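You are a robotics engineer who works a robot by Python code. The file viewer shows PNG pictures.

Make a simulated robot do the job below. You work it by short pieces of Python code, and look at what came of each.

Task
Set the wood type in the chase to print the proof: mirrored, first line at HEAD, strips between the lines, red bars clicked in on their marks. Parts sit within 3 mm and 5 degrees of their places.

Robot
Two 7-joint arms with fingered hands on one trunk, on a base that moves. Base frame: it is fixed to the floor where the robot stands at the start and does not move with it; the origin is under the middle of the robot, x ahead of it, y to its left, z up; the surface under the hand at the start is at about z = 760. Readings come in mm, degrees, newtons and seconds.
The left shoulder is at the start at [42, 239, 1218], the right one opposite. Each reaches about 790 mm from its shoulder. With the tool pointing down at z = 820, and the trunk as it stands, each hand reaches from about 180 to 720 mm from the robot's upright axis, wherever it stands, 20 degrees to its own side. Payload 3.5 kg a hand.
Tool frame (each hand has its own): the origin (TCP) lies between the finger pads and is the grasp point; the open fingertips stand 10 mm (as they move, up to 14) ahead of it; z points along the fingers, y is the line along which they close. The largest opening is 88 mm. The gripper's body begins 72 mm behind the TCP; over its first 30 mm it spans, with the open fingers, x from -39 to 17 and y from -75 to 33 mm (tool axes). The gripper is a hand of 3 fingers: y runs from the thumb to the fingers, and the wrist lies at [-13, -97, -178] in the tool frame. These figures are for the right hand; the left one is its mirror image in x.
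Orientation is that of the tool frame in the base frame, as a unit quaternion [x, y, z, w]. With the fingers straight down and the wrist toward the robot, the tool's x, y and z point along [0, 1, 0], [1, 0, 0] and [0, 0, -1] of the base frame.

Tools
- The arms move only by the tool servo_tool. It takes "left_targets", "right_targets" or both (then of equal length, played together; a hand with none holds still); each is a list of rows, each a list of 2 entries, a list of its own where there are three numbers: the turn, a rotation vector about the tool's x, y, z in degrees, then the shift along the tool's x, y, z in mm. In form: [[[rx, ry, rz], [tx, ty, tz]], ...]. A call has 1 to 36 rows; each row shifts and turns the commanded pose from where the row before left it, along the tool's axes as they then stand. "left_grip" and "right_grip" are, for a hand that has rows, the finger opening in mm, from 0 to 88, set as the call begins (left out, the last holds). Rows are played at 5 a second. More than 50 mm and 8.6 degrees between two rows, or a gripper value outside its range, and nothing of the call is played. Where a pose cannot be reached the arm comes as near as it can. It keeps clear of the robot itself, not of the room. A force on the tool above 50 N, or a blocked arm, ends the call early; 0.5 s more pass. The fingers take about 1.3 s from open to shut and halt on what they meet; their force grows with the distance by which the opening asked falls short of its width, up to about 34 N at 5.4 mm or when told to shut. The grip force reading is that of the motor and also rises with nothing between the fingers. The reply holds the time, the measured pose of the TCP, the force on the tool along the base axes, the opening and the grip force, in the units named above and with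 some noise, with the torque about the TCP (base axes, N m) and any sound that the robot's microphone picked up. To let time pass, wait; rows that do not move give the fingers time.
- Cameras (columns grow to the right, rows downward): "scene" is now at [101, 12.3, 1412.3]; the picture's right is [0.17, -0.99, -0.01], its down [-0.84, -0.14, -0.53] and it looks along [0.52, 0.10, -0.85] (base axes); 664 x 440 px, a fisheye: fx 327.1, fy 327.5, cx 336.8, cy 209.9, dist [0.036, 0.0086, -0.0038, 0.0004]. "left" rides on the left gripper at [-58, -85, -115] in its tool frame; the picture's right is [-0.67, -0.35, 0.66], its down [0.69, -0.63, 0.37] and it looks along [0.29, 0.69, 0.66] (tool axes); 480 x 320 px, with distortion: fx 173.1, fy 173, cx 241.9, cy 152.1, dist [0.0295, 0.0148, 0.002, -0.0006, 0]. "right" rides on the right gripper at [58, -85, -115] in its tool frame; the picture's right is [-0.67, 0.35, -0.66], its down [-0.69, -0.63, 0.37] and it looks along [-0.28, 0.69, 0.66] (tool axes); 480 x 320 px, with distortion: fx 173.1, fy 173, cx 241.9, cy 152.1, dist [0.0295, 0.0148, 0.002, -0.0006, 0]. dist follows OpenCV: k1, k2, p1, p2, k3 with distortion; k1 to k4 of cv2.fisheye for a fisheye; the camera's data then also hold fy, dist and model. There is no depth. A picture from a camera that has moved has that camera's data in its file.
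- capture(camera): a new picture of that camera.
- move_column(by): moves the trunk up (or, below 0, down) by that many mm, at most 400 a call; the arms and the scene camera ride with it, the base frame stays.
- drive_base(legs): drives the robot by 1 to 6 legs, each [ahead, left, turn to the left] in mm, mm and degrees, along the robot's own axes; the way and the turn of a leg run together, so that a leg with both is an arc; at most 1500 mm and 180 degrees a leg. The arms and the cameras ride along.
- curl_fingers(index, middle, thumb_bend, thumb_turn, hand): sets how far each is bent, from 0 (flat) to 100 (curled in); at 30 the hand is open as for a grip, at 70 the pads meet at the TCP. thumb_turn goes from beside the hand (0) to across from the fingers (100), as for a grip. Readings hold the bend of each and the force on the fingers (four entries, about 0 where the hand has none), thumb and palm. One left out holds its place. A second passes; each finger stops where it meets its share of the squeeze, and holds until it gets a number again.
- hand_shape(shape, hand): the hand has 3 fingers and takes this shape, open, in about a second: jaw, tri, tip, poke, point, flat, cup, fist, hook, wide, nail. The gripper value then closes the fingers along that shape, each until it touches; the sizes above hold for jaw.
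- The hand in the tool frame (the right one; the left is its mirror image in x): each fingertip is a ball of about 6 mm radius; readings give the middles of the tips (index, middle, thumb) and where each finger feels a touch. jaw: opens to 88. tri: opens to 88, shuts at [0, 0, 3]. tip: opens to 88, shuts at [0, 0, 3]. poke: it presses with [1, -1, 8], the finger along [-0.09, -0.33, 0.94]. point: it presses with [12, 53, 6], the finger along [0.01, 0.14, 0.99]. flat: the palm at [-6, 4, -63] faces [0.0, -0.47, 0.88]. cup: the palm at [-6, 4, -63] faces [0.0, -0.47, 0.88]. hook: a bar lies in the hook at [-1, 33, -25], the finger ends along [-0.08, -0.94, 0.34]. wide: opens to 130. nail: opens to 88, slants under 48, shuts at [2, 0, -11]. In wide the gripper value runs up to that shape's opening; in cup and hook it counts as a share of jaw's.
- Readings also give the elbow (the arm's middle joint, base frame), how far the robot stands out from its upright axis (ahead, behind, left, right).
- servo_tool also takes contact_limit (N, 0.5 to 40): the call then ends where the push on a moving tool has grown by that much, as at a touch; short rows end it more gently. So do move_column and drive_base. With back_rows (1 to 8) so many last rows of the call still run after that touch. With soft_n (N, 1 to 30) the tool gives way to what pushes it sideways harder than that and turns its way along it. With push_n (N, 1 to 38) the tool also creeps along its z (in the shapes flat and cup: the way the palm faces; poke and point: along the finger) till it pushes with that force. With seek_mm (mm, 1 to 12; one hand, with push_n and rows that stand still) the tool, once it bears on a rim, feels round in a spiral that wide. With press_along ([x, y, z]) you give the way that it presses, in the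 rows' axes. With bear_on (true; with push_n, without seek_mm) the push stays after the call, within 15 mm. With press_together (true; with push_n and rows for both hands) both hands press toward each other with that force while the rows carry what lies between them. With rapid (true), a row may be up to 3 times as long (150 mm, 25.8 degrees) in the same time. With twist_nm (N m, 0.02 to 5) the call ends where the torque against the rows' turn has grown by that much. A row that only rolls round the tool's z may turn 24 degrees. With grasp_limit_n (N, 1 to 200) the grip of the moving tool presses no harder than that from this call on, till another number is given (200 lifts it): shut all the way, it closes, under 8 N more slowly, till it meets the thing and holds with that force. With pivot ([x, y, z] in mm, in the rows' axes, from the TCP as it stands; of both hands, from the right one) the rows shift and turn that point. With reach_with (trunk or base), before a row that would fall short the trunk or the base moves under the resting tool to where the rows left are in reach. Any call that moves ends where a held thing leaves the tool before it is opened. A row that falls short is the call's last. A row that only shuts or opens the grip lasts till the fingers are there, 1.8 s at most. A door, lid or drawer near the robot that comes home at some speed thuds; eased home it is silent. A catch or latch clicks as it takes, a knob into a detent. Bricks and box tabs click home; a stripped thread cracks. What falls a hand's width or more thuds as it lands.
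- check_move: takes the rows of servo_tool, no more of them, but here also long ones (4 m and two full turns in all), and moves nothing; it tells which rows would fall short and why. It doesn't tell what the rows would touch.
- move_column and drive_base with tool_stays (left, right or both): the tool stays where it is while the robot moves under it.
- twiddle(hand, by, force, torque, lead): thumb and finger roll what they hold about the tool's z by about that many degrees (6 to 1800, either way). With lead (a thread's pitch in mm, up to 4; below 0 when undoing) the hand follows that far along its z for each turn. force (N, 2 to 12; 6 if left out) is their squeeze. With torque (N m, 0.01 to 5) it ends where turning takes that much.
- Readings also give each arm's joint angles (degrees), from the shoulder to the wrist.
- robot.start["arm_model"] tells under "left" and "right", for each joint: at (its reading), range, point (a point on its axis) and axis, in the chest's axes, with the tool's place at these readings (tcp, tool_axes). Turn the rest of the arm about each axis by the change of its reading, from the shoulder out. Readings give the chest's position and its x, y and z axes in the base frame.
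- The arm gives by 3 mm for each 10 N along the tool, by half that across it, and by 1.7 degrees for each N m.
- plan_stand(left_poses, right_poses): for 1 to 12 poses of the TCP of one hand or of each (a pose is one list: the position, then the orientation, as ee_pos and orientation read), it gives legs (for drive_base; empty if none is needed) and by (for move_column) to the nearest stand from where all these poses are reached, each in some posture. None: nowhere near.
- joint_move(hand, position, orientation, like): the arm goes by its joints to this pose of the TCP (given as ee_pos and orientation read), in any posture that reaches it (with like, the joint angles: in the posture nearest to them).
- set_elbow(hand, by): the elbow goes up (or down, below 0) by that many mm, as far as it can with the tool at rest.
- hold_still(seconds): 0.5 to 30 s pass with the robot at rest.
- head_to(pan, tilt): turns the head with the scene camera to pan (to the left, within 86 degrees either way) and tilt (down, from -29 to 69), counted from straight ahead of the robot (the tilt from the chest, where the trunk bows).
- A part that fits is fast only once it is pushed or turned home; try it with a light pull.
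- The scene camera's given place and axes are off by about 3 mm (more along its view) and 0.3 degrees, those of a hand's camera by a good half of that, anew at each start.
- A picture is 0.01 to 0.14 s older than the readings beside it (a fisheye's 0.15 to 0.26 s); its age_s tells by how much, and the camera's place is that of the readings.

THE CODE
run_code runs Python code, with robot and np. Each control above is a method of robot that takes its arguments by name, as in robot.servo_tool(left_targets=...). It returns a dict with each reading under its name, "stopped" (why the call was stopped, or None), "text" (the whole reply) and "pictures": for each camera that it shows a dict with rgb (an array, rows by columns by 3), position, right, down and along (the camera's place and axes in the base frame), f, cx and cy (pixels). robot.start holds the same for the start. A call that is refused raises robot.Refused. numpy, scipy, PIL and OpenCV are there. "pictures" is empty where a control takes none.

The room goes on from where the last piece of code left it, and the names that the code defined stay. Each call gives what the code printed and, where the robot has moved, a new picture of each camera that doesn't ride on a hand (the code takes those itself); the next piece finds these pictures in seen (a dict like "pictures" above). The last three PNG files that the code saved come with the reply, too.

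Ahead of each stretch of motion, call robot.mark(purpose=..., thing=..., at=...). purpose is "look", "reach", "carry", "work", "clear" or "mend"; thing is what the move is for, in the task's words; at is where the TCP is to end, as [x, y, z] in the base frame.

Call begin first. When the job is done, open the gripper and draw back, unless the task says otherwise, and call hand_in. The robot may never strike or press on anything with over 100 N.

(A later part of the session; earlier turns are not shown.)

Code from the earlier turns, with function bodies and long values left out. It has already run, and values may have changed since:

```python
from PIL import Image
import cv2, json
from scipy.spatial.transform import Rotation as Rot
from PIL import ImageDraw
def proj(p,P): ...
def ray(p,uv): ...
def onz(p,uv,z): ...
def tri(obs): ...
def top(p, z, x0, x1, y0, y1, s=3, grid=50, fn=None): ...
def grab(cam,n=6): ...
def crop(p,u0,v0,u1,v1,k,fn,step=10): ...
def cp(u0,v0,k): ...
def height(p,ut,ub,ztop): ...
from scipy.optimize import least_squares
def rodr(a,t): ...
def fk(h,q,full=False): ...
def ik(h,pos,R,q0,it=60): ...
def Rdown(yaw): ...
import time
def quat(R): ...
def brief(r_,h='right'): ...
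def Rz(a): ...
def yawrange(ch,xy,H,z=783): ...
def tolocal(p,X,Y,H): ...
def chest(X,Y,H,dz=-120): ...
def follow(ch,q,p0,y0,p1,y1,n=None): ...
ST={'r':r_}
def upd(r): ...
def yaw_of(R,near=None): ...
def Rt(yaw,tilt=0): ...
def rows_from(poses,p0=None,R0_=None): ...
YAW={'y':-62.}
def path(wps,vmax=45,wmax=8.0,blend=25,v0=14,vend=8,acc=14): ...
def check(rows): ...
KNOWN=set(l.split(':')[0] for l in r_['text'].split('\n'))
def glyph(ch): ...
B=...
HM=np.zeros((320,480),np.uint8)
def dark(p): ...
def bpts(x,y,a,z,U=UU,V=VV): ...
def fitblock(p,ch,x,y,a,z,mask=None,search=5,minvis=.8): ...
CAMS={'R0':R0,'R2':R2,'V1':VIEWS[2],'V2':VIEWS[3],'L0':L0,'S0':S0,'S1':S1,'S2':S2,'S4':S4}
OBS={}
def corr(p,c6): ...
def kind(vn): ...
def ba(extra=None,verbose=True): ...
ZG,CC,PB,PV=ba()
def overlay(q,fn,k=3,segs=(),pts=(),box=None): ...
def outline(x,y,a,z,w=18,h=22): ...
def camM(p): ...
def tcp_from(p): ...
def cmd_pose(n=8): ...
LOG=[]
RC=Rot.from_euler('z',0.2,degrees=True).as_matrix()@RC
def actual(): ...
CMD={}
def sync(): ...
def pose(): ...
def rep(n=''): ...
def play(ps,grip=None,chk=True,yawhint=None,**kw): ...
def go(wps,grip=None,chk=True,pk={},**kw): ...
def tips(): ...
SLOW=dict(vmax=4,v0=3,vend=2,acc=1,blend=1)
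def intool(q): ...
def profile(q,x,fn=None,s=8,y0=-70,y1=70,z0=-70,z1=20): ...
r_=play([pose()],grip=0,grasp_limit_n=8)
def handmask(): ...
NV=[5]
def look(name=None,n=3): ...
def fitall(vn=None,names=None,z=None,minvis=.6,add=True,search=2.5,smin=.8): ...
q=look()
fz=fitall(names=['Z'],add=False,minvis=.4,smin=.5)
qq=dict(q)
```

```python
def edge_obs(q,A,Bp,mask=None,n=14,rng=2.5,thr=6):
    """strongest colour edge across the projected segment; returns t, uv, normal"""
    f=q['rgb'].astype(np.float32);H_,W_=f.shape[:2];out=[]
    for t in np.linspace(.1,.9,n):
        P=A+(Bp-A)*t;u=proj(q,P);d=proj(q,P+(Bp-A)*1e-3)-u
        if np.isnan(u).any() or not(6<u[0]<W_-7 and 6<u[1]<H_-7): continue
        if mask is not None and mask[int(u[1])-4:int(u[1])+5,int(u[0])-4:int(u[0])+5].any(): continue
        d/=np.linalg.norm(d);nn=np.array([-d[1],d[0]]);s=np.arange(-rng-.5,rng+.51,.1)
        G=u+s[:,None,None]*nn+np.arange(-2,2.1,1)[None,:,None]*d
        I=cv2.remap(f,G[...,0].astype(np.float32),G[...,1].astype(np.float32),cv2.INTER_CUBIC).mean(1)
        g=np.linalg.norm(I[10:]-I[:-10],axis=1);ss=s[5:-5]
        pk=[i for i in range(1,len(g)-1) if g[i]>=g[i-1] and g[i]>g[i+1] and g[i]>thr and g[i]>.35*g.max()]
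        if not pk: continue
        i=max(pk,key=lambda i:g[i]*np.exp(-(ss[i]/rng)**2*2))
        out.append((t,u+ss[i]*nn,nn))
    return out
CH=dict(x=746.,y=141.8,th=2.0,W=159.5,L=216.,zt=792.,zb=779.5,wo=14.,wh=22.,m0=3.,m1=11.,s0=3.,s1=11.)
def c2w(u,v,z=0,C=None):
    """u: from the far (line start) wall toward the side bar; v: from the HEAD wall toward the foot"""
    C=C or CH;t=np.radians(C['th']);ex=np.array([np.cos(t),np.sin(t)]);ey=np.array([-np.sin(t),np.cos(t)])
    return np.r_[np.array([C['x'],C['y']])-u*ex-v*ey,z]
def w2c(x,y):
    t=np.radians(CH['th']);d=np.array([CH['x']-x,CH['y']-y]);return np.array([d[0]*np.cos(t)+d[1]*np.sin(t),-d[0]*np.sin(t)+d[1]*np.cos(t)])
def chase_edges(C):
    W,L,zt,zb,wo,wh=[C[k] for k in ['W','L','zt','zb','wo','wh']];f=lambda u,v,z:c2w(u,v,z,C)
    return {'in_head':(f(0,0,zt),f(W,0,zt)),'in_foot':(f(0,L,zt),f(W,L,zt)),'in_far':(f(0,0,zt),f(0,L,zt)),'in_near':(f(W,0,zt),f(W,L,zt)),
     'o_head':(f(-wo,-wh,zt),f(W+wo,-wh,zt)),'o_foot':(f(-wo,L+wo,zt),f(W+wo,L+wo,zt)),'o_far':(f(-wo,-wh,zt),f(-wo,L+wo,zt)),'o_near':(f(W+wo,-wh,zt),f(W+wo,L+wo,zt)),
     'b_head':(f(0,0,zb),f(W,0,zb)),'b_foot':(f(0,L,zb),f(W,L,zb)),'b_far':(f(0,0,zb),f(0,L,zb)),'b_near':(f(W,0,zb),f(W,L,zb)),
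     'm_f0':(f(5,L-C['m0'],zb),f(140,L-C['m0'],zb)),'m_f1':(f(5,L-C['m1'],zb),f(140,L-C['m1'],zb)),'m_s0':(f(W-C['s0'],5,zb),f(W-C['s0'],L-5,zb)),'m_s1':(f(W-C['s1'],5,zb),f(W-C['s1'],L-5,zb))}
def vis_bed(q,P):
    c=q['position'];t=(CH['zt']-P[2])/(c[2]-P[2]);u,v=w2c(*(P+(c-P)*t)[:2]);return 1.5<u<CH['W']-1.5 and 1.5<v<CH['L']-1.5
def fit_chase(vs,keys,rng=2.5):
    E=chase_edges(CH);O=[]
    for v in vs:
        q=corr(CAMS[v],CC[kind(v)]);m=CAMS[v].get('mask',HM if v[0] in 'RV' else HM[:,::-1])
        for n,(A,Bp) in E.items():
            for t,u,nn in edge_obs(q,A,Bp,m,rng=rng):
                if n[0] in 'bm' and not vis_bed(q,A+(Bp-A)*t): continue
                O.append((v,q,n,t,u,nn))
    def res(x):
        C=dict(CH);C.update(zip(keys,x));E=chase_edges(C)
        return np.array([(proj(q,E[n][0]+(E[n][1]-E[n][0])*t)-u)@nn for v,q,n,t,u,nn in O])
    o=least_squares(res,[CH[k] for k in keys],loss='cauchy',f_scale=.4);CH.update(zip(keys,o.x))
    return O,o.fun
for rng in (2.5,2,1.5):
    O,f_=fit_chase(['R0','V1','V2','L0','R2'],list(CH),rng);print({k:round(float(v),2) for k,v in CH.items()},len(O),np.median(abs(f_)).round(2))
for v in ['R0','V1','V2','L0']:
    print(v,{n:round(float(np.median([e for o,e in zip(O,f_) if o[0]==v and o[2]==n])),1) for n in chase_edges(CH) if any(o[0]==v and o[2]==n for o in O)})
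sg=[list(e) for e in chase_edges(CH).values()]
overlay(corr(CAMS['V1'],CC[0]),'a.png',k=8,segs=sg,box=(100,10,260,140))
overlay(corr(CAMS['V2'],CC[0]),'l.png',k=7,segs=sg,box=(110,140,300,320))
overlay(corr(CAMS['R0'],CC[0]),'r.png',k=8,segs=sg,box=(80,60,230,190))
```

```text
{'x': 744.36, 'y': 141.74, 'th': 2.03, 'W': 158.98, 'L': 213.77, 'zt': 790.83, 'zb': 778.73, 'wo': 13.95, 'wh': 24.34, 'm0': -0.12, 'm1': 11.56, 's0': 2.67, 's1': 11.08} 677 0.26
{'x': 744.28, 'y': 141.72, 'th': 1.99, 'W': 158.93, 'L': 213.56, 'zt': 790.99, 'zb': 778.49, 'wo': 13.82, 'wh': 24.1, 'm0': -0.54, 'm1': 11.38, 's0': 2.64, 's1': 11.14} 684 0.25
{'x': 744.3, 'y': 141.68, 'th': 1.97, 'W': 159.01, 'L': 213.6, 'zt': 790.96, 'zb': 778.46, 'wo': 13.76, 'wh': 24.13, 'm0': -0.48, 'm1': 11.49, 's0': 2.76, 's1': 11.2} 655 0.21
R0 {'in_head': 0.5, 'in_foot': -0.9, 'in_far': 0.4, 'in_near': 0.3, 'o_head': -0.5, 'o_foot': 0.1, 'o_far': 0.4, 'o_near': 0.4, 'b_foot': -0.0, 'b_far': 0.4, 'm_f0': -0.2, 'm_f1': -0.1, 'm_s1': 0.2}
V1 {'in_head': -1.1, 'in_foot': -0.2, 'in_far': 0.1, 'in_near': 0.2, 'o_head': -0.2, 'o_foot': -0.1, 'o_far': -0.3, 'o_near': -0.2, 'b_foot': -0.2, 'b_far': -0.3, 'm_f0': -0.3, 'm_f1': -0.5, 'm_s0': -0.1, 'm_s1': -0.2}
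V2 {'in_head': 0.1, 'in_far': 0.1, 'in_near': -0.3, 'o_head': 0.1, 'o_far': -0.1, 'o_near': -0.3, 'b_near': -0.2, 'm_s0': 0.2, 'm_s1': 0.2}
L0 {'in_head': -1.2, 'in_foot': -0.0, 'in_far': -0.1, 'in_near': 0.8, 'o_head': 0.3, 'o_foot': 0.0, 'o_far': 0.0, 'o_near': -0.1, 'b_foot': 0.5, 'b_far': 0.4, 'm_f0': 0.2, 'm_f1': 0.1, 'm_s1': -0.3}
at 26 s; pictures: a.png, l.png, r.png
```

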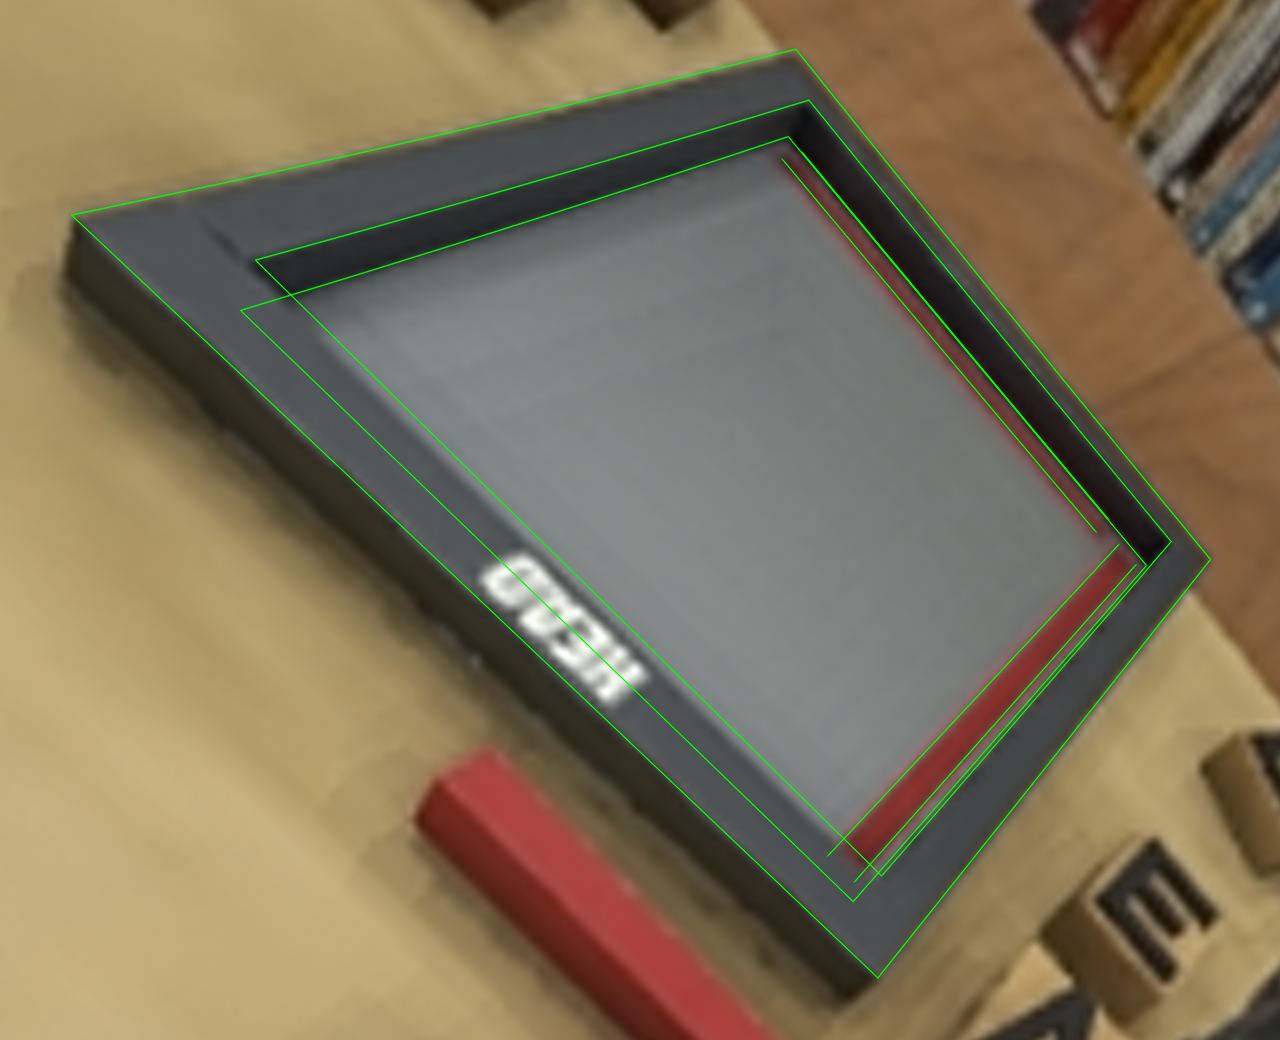

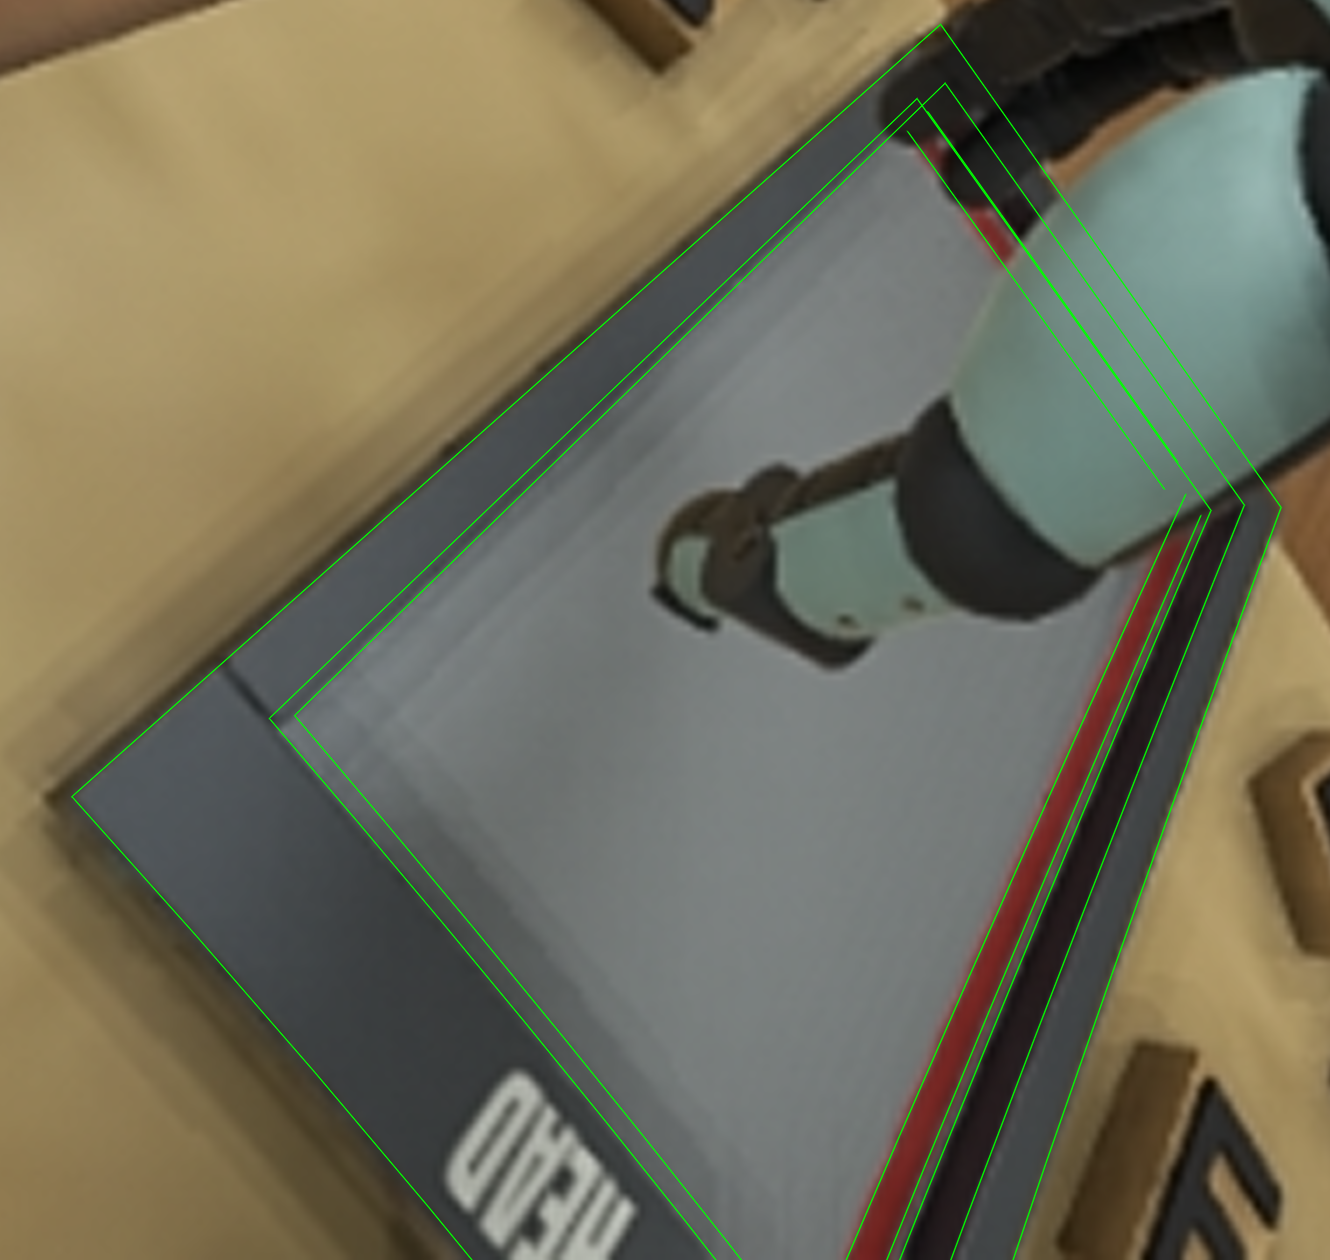

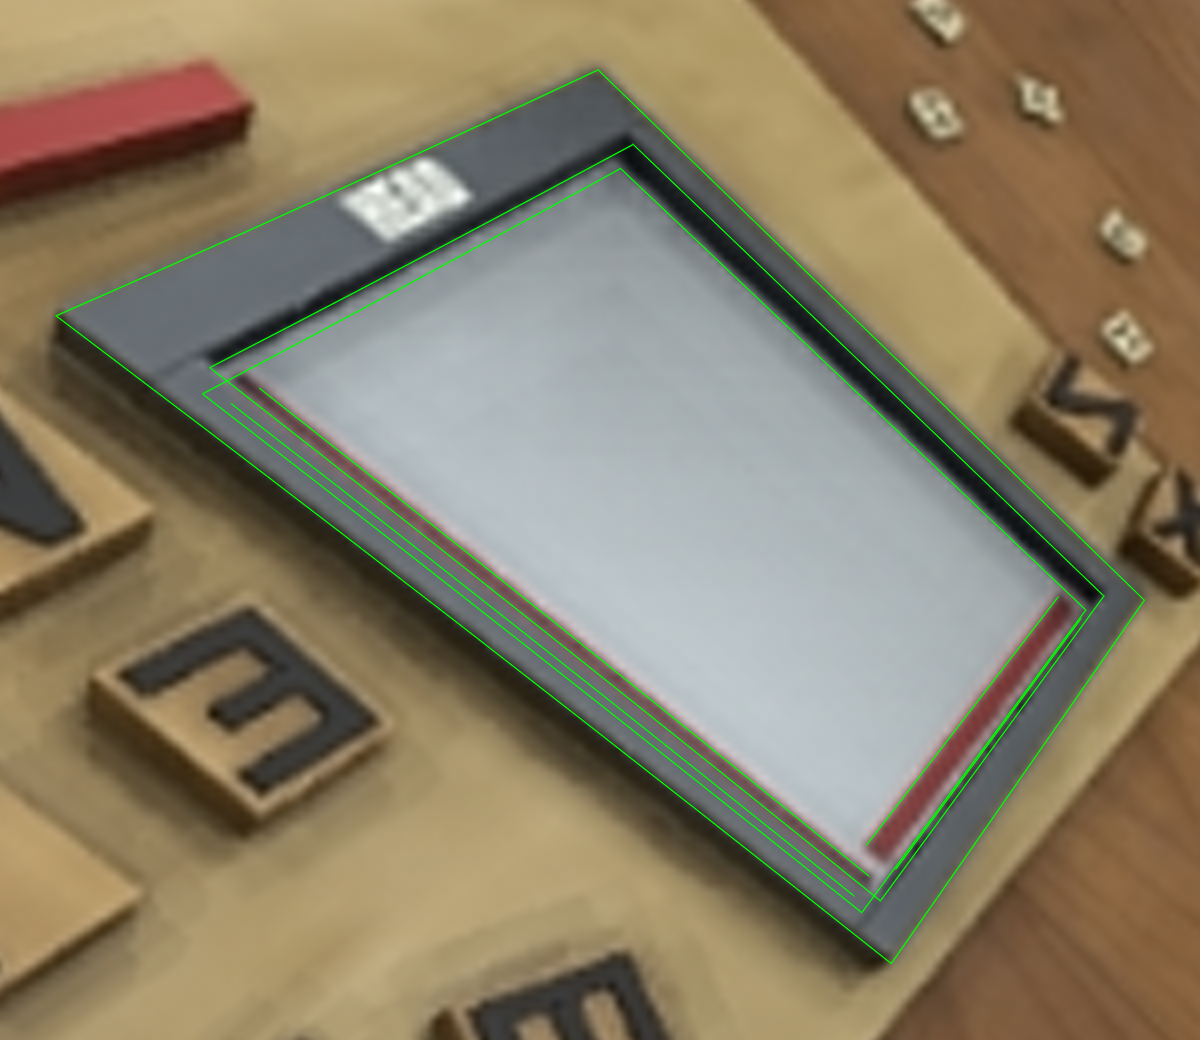

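```python
CH['y']=142.3;CH['L']=214.7
YC=CH['th']-90
def inhand(n,z_top_tool=None):
    """offset of the held block in the tool frame (x, y, turn) from the last picture"""
    P,R=ST['act'];f=fitall(names=[n],add=False,minvis=.4,smin=.5)[n]
    d=R.T@(np.array([f['x'],f['y'],P[2]])-P);da=(f['a']-yaw_of(R))%360
    return d[0],d[1],da
print(inhand('Z'))
T=c2w(20,40)
robot.mark(purpose='carry',thing='wood type Z',at=[T[0],T[1],795])
P,R=pose()
go([(P[0],P[1],826,-78.3),(T[0],T[1],826,YC),(T[0],T[1],812,YC)],pk=dict(blend=20))
q=look();B['Z']=[T[0],T[1],YC+180]
fz=fitall(names=['Z'],z=ZG+ST['act'][0][2]-791.8,add=False,minvis=.4,smin=.5)['Z'];print(w2c(fz['x'],fz['y']),ST['r']['right_touch'])
overlay(q,'r.png',k=5,segs=[list(e) for e in chase_edges(CH).values()]+[outline(fz['x'],fz['y'],fz['a'],ZG-1+20.2)],pts=tips(),box=(60,60,340,320))
```

```text
V6 Z(-0.5,+1.2,+0.1|0.79,1.0)
(np.float64(-0.3220271503923913), np.float64(0.5835641524703216), np.float64(180.59012969059995))
n7 t28.1 pos[726.8, 103.7, 811.6] err[1.1, 2.1, -0.4] yaw-87.9 tilt[-0.1, 0.2] F[-0.2, 0.1, -0.6] gap39.4 gf7.6 ff[5.3, 2.7, 0.0, 0.1, 8.0, 0.0] q[69, 98, -86, 134, 60, -82, 137] elz1139.6  ['right_touch: [[5.0, 21.3, 2.3], [-9.2, 20.3, 3.3], [0.1, -23.2, 2.4]]']
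V7 Z(+0.5,+2.3,+0.3|0.79,1.1)
[19.37305112 37.72565322] [[5.0, 21.3, 2.3], [-9.2, 20.3, 3.3], [0.1, -23.2, 2.4]]
at 28 s; pictures: scene, r.png
```

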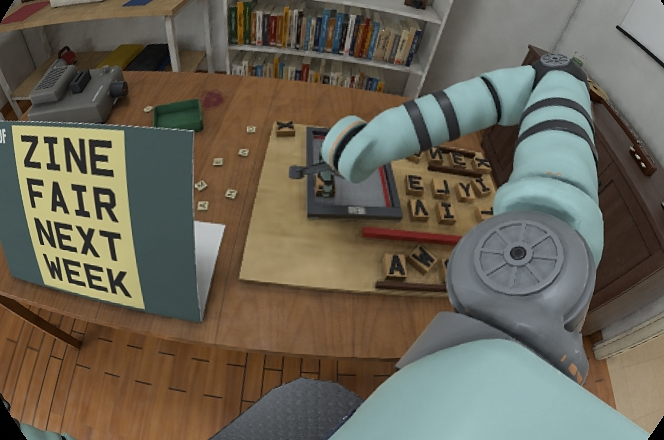

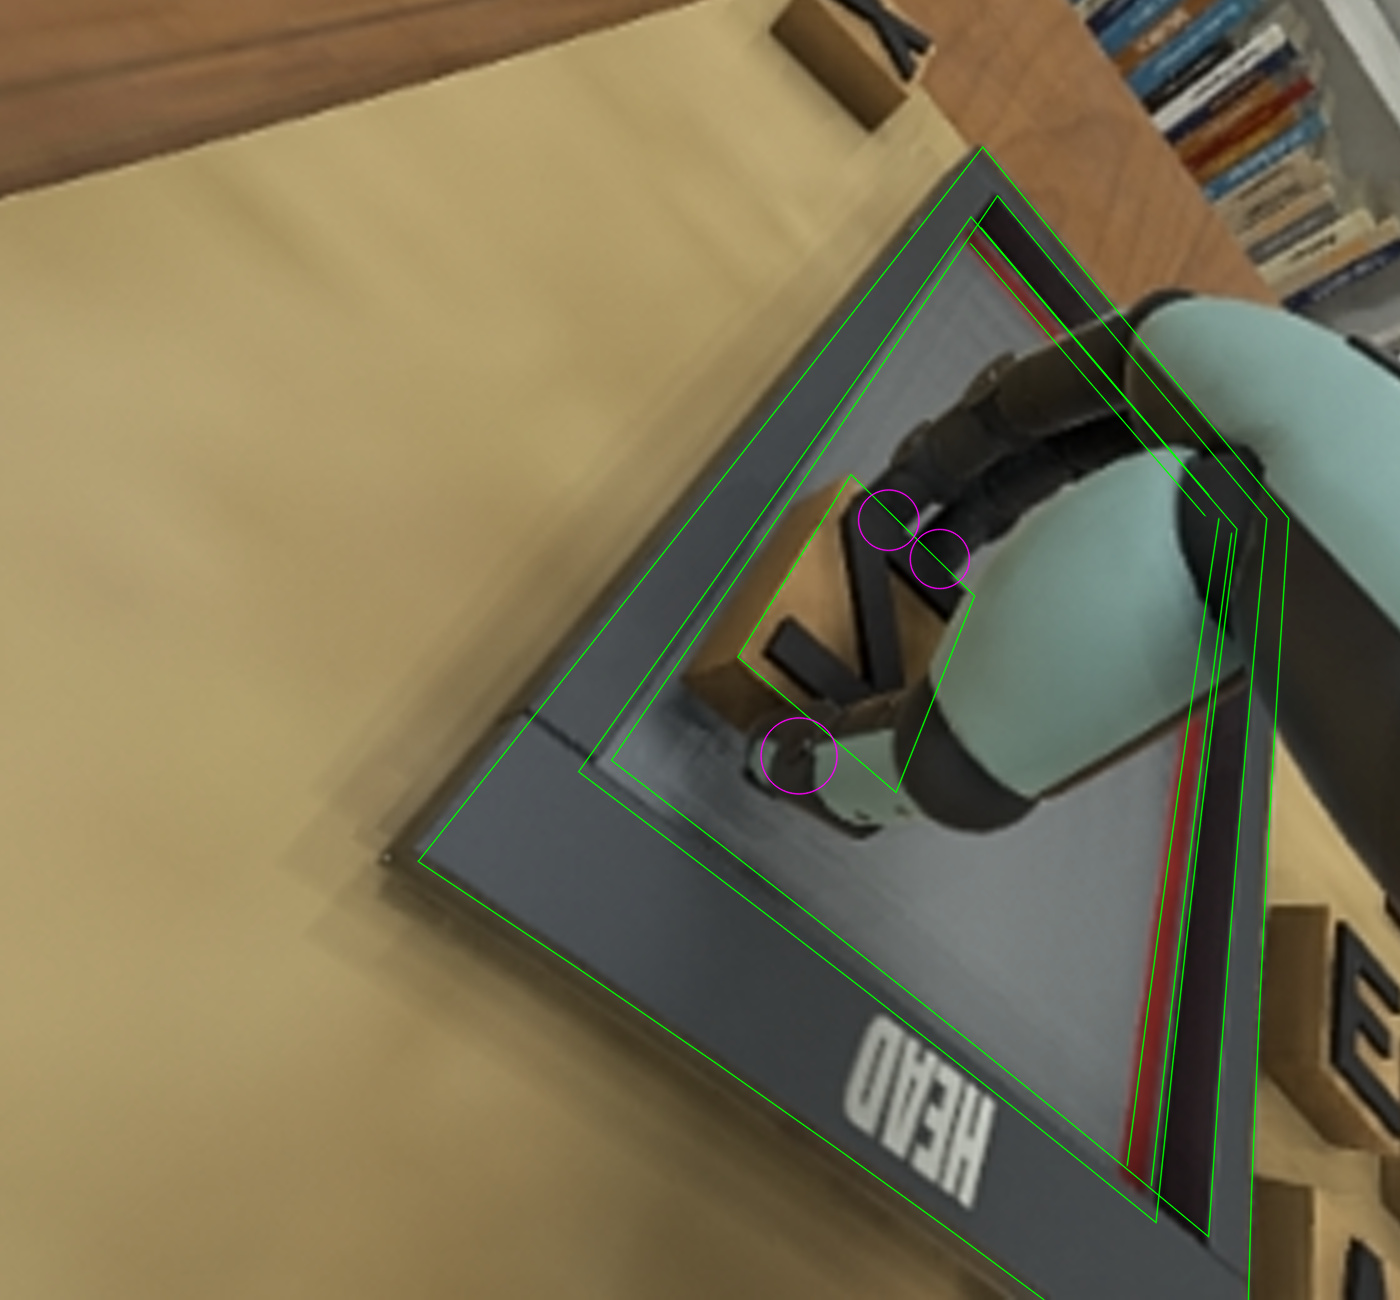

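```python
print([ (l[2]-l[0]).round(1).tolist() for l in LOG])
print(cmd_pose().round(1),CMD['p'].round(1))
EO={}
def add_edges(v,rng=2.5,occ=None,skip=()):
    q=corr(CAMS[v],CC[kind(v)]+PV.get(v,0));m=CAMS[v].get('mask',HM if v[0] in 'RV' else HM[:,::-1]).copy()
    for (x,y,a,z,w,h) in occ or []:
        uv=proj(q,np.r_[outline(x,y,a,z+2,w,h),outline(x,y,a,z-16,w,h)])
        if not np.isnan(uv).any(): cv2.fillConvexPoly(m,cv2.convexHull(np.round(uv).astype(np.int32)),1)
    O=[]
    for n,(A,Bp) in chase_edges(CH).items():
        if n in skip or n=='m_f0': continue
        for t,u,nn in edge_obs(q,A,Bp,m,rng=rng,n=10):
            if n[0] in 'bm' and not vis_bed(q,A+(Bp-A)*t): continue
            O.append((n,t,u,nn))
    EO[v]=O
CK=['x','y','th','W','L','zt','zb','wo','wh','m1','s0','s1']
def ba2(sv=.35,verbose=True):
    global ZG,CC,PV
    names=sorted({n for _,n in OBS});vs=sorted({v for v,_ in OBS}|set(EO));nv=len(vs);nb=len(names)
    x0=np.r_[ZG,CC.ravel(),np.concatenate([PV.get(v,np.zeros(6)) for v in vs]),np.array([PB[n] for n in names],float).ravel(),[CH[k] for k in CK]]
    def unpack(x): return x[0],x[1:19].reshape(3,6),x[19:19+6*nv].reshape(-1,6),x[19+6*nv:19+6*nv+2*nb].reshape(-1,2),x[19+6*nv+2*nb:]
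    pre={}
    for v in vs:
        ns=[n for n in names if (v,n) in OBS]
        pre[v]=([names.index(n) for n in ns],np.array([OBS[v,n]['uv'] for n in ns]),np.array([max(.2,.25/OBS[v,n]['mmpx'])/OBS[v,n]['vis']**2 for n in ns]))
    en=list(chase_edges(CH));pe={v:(np.array([en.index(o[0]) for o in O]),np.array([o[1] for o in O]),np.array([o[2] for o in O]),np.array([o[3] for o in O])) for v,O in EO.items() if O}
    def res(x):
        z,C,Pv,P,ck=unpack(x);out=[];Cc=dict(CH);Cc.update(zip(CK,ck));E=np.array(list(chase_edges(Cc).values()))
        for i,v in enumerate(vs):
            q=corr(CAMS[v],C[kind(v)]+Pv[i]);ix,uv0,sg=pre[v]
            if ix: out.append(((proj(q,np.c_[P[ix],np.full(len(ix),z)])-uv0)/sg[:,None]).ravel())
            if v in pe:
                k,t,u,nn=pe[v];out.append(((proj(q,E[k,0]+(E[k,1]-E[k,0])*t[:,None])-u)*nn).sum(1)/.8)
        pr=np.array([[1.5]*3+[.17]*3]*2+[[2.5,2.5,4]+[.3]*3])
        return np.concatenate(out+[(C/pr).ravel(),(Pv/np.array([sv]*3+[sv/7]*3)).ravel(),[(z-792.6)/.8]])
    o=least_squares(res,x0,loss='soft_l1',max_nfev=15);ZG,CC,Pv,P,ck=unpack(o.x);CH.update(zip(CK,ck));PV=dict(zip(vs,Pv));PB.update(zip(names,P))
    sd=np.sqrt(np.diag(np.linalg.inv(o.jac.T@o.jac)))
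    if verbose:
        print('z',ZG.round(2),'cost',round(o.cost,1),len(o.fun));print(CC.round(2).tolist(),sd[1:7].round(2));print({v:(camM(CAMS[v])@PV[v][:3]).round(1).tolist() for v in vs});print({k:round(float(v),2) for k,v in CH.items()})
for v in ['R0','V1','V2','L0','R2']: add_edges(v,2)
add_edges('V7',3.5,occ=[(fz['x'],fz['y'],fz['a'],811.7,18,22)])
t0=time.time();ba2(.8);print(time.time()-t0)
add_edges('V7',2,occ=[(fz['x'],fz['y'],fz['a'],811.7,18,22)]);ba2(.2)
overlay(corr(CAMS['V7'],CC[0]),'r.png',k=5,segs=[list(e) for e in chase_edges(CH).values()],pts=tips(),box=(60,60,340,320))
```

```text
[[-0.3, -0.5, 1.2], [-0.0, -0.7, 0.5], [-1.2, -0.1, 0.9]]
[[725.2 100.9 813. ]
 [724.5 100.8 811.3]
 [724.9 101.1 811.7]] [725.7 101.6 812. ]
z 792.58 cost 92.1 805
[[0.33, 0.98, -3.04, -0.01, 0.06, 0.01], [1.09, -1.05, -0.74, 0.0, -0.01, -0.04], [0.31, 4.02, 6.58, -0.13, 0.23, 0.05]] [0.74 0.82 0.93 0.08 0.08 0.08]
{'L0': [-0.1, -0.4, 0.0], 'R0': [-0.6, -0.4, -0.2], 'R2': [-0.1, -0.1, 0.2], 'S0': [0.0, 0.0, 0.1], 'S1': [0.3, 0.3, -0.5], 'S2': [-0.0, 0.1, -0.0], 'S4': [0.1, 0.4, 0.1], 'V1': [0.3, -0.2, 0.1], 'V2': [0.3, 0.2, 0.4], 'V3': [0.4, 0.1, -0.2], 'V7': [-0.9, 0.0, 0.0]}
{'x': 744.54, 'y': 142.75, 'th': 1.99, 'W': 158.92, 'L': 214.67, 'zt': 791.51, 'zb': 779.03, 'wo': 14.15, 'wh': 23.44, 'm0': -0.48, 'm1': 11.4, 's0': 2.24, 's1': 10.88}
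11.922280073165894
z 792.62 cost 105.0 805
[[0.35, 0.86, -3.18, -0.02, 0.06, -0.07], [1.61, -1.61, -1.06, -0.04, -0.03, -0.08], [0.93, 4.42, 6.81, -0.11, 0.21, 0.02]] [0.59 0.53 0.59 0.05 0.05 0.05]
{'L0': [-0.0, -0.0, 0.0], 'R0': [-0.4, -0.3, -0.2], 'R2': [-0.1, -0.0, 0.1], 'S0': [0.0, 0.0, 0.0], 'S1': [0.1, 0.1, -0.0], 'S2': [-0.1, 0.1, -0.0], 'S4': [0.0, 0.1, -0.0], 'V1': [0.3, -0.3, 0.1], 'V2': [0.2, -0.1, 0.1], 'V3': [0.1, 0.0, -0.1], 'V7': [-0.3, 0.1, 0.0]}
{'x': 744.65, 'y': 142.76, 'th': 2.08, 'W': 159.04, 'L': 214.66, 'zt': 791.31, 'zb': 778.82, 'wo': 14.2, 'wh': 23.4, 'm0': -0.48, 'm1': 11.39, 's0': 2.18, 's1': 10.88}
at 28 s; pictures: scene, r.png
```

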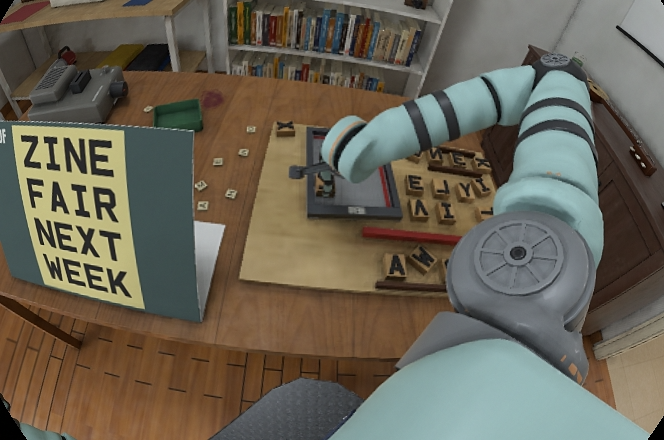

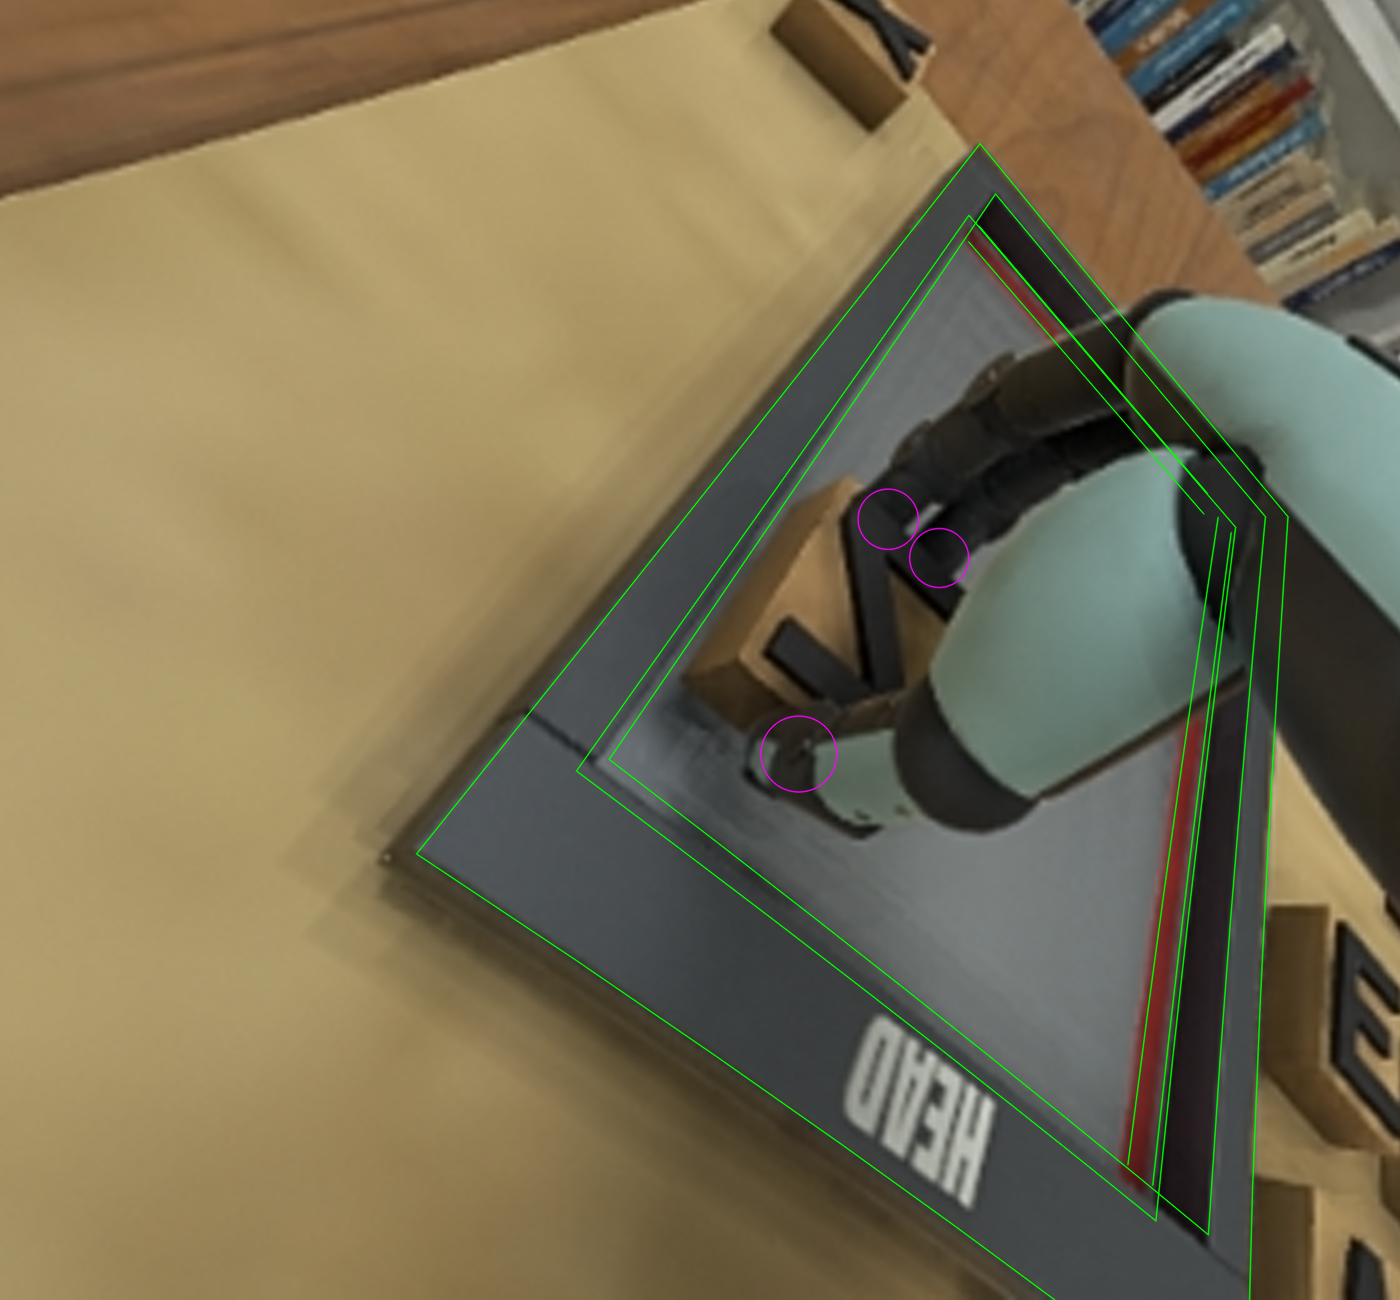

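```python
def gam(p,g=.6):
    q=dict(p);q['rgb']=(255*(p['rgb']/255.)**g).astype(np.uint8);return q
ims=[np.array(top(gam(corr(CAMS[v],CC[kind(v)])),791.3,700,775,100,175,s=8,grid=10)) for v in ['V7','V2','V1','R0']]
Image.fromarray(np.vstack([np.hstack(ims[:2]),np.hstack(ims[2:])])).save('a.png')
print([CAMS[v]['position'] for v in ['V7','V2','V1','R0']])
```

```text
[array([781.2, 190.9, 926.7]), array([ 790.1,  190.6, 1017.2]), array([ 595.9,  372.8, 1017.1]), array([ 378.,   -9., 1168.])]
at 28 s; pictures: a.png
```

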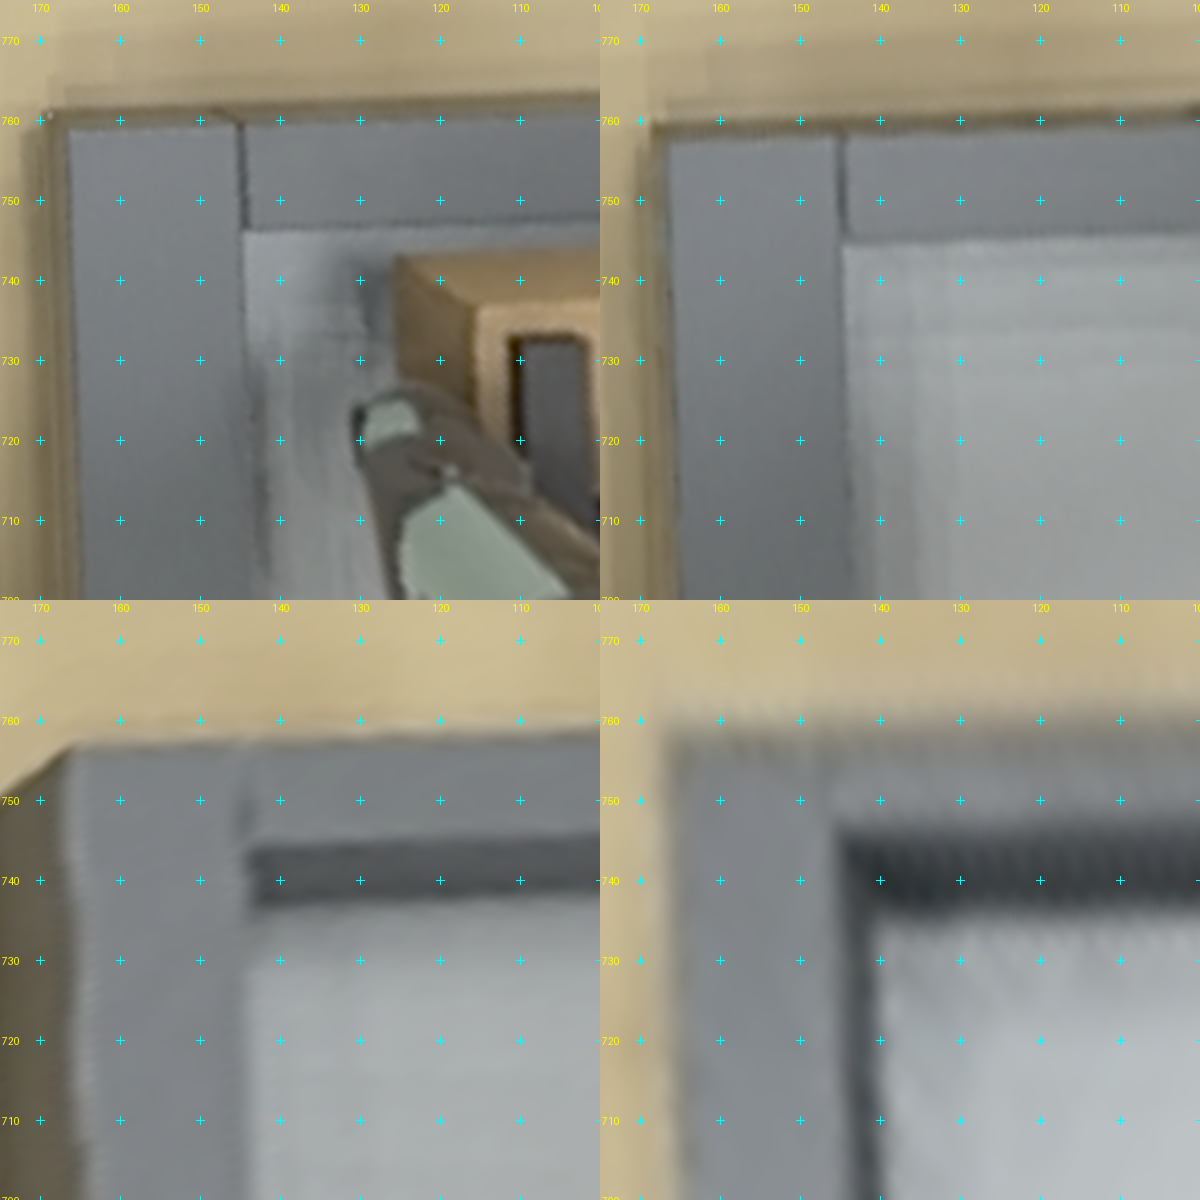

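```python
CH.update(y=144.3,L=216.2,wh=22.)
for v in ['R0','V1','V2','L0','R2']: add_edges(v,1.2)
PV['V7'][:3]=camM(CAMS['V7']).T@np.array([-1.5,0,0])
add_edges('V7',1.5,occ=[(fz['x'],fz['y'],fz['a'],811.7,18,22)]);ba2(.7)
for n in PB: B[n][:2]=PB[n].round(1).tolist()
YC=CH['th']-90
T=c2w(21,41.5);print(T)
r_=go([(T[0],T[1],800,YC),(T[0],T[1],792,YC)],pk=dict(vmax=5,v0=5,vend=2,acc=1,blend=1),contact_limit=2.5)
print(r_['right_ee_pos'],cmd_pose().round(1))
```

```text
z 792.57 cost 53.8 800
[[0.55, 1.01, -2.76, -0.01, 0.04, -0.01], [1.11, -1.18, -0.67, -0.01, 0.01, -0.06], [0.57, 3.92, 6.59, -0.14, 0.22, 0.04]] [0.73 0.77 0.87 0.08 0.08 0.08]
{'L0': [-0.0, -0.3, 0.0], 'R0': [-0.5, -0.3, -0.1], 'R2': [-0.1, -0.0, 0.2], 'S0': [0.1, 0.0, 0.0], 'S1': [0.3, 0.3, -0.4], 'S2': [-0.0, 0.1, -0.0], 'S4': [0.1, 0.4, 0.1], 'V1': [0.5, -0.1, 0.1], 'V2': [0.4, 0.0, 0.3], 'V3': [0.4, 0.2, -0.2], 'V7': [-1.5, -0.2, 0.1]}
{'x': 744.41, 'y': 144.35, 'th': 1.96, 'W': 159.0, 'L': 216.24, 'zt': 791.7, 'zb': 778.96, 'wo': 14.12, 'wh': 21.27, 'm0': -0.48, 'm1': 11.27, 's0': 2.94, 's1': 11.0}
[724.84838988 102.15268048   0.        ]
n6 t29.6 pos[725.3, 102.8, 797.9] err[0.0, 0.0, 0.0] yaw-87.9 tilt[-0.0, 0.3] F[-0.2, -1.0, -0.4] gap39.6 gf7.8 ff[5.3, 2.9, 0.0, 0.0, 8.1, 0.0] q[68, 97, -86, 132, 58, -81, 138] elz1133.4 STOP:stopped in row 5 (right hand): the force on the tool changed by as muc ['right_touch: [[5.4, 21.3, 3.2], [-8.5, 21.1, 2.9], [0.9, -23.7, 1.7]]']
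[724.7, 102.3, 798.0] [[724.2 101.5 798.7]
 [723.7 101.3 797.2]
 [724.1 101.6 797.6]]
at 30 s; pictures: scene
```

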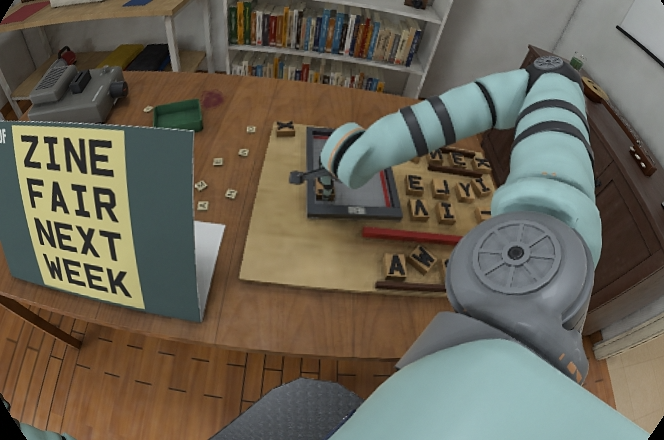

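```python
r_=play([pose()]*4,push_n=2)
print(r_['right_ee_pos'],cmd_pose().round(1),r_['right_fingertips'])
def regist(vn=None,occ=(),rng=2.5):
    """shift of this picture's camera that puts the chase's edges on the model"""
    vn=vn or ST['last'];PV[vn]=np.zeros(6)
    for rg in (rng,1.3):
        add_edges(vn,rg,occ=list(occ));O=EO[vn];E=chase_edges(CH)
        if len(O)<8: return np.zeros(3),0
        P3=np.array([E[n][0]+(E[n][1]-E[n][0])*t for n,t,u,nn in O]);U=np.array([o[2] for o in O]);N=np.array([o[3] for o in O])
        o=least_squares(lambda x:np.r_[((proj(corr(CAMS[vn],CC[0]+x),P3)-U)*N).sum(1)/.6,x/np.array([.8]*3+[.1]*3)],PV[vn],loss='soft_l1');PV[vn]=o.x
    return camM(CAMS[vn])@PV[vn][:3],len(O)
q=look();P=ST['act'][0]
d,n_=regist(occ=[(P[0],P[1],92,P[2],18,22)]);print(d.round(1),n_)
q=corr(CAMS[ST['last']],CC[0]+PV[ST['last']])
fz=fitblock(q,'Z',P[0],P[1],92,ZG+3.5,ST['mask'],2.5,.4);print(fz,w2c(fz['x'],fz['y']))
overlay(q,'r.png',k=7,segs=[e for k_,e in chase_edges(CH).items() if k_[0]=='i']+[outline(fz['x'],fz['y'],fz['a'],795),outline(fz['x'],fz['y'],fz['a'],779)],box=(140,110,320,270))
```

```text
n4 t30.6 pos[723.6, 102.2, 798.3] err[0.0, 0.0, 0.0] yaw-87.9 tilt[0.0, 0.3] F[-0.7, -0.5, 1.9] gap39.6 gf8.5 ff[5.4, 2.9, 0.0, 0.0, 8.2, 0.0] q[68, 97, -86, 132, 58, -81, 138] elz1129.9  ['left_mean force: [0.18, 0.01, -0.11]', 'right_mean force: [0.08, -0.15, 1.38]', 'right_touch: [[4.9, 21.0, 3.1], [-9.7, 20.6, 3.1], [0.5, -22.3, 1.2]]']
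[724.9, 103.2, 797.4] [[724.2 102.  797.7]
 [723.7 101.9 796.3]
 [724.1 102.2 796.5]] [[4.4, 23.6, 3.7], [-9.0, 24.5, 2.2], [-0.5, -27.3, 1.6]]
[-1.6 -0.  -1.2] 62
{'x': np.float64(720.7481055750462), 'y': np.float64(100.29339192315217), 'a': np.float64(93.09336284277897), 's': np.float64(0.7921591401100159), 'mmpx': np.float64(1.0295866981337432), 'vis': np.float64(0.7290697674418605), 'uv': array([234.46370032, 183.19769242])} [25.16154779 43.21779083]
at 31 s; pictures: scene, r.png
```

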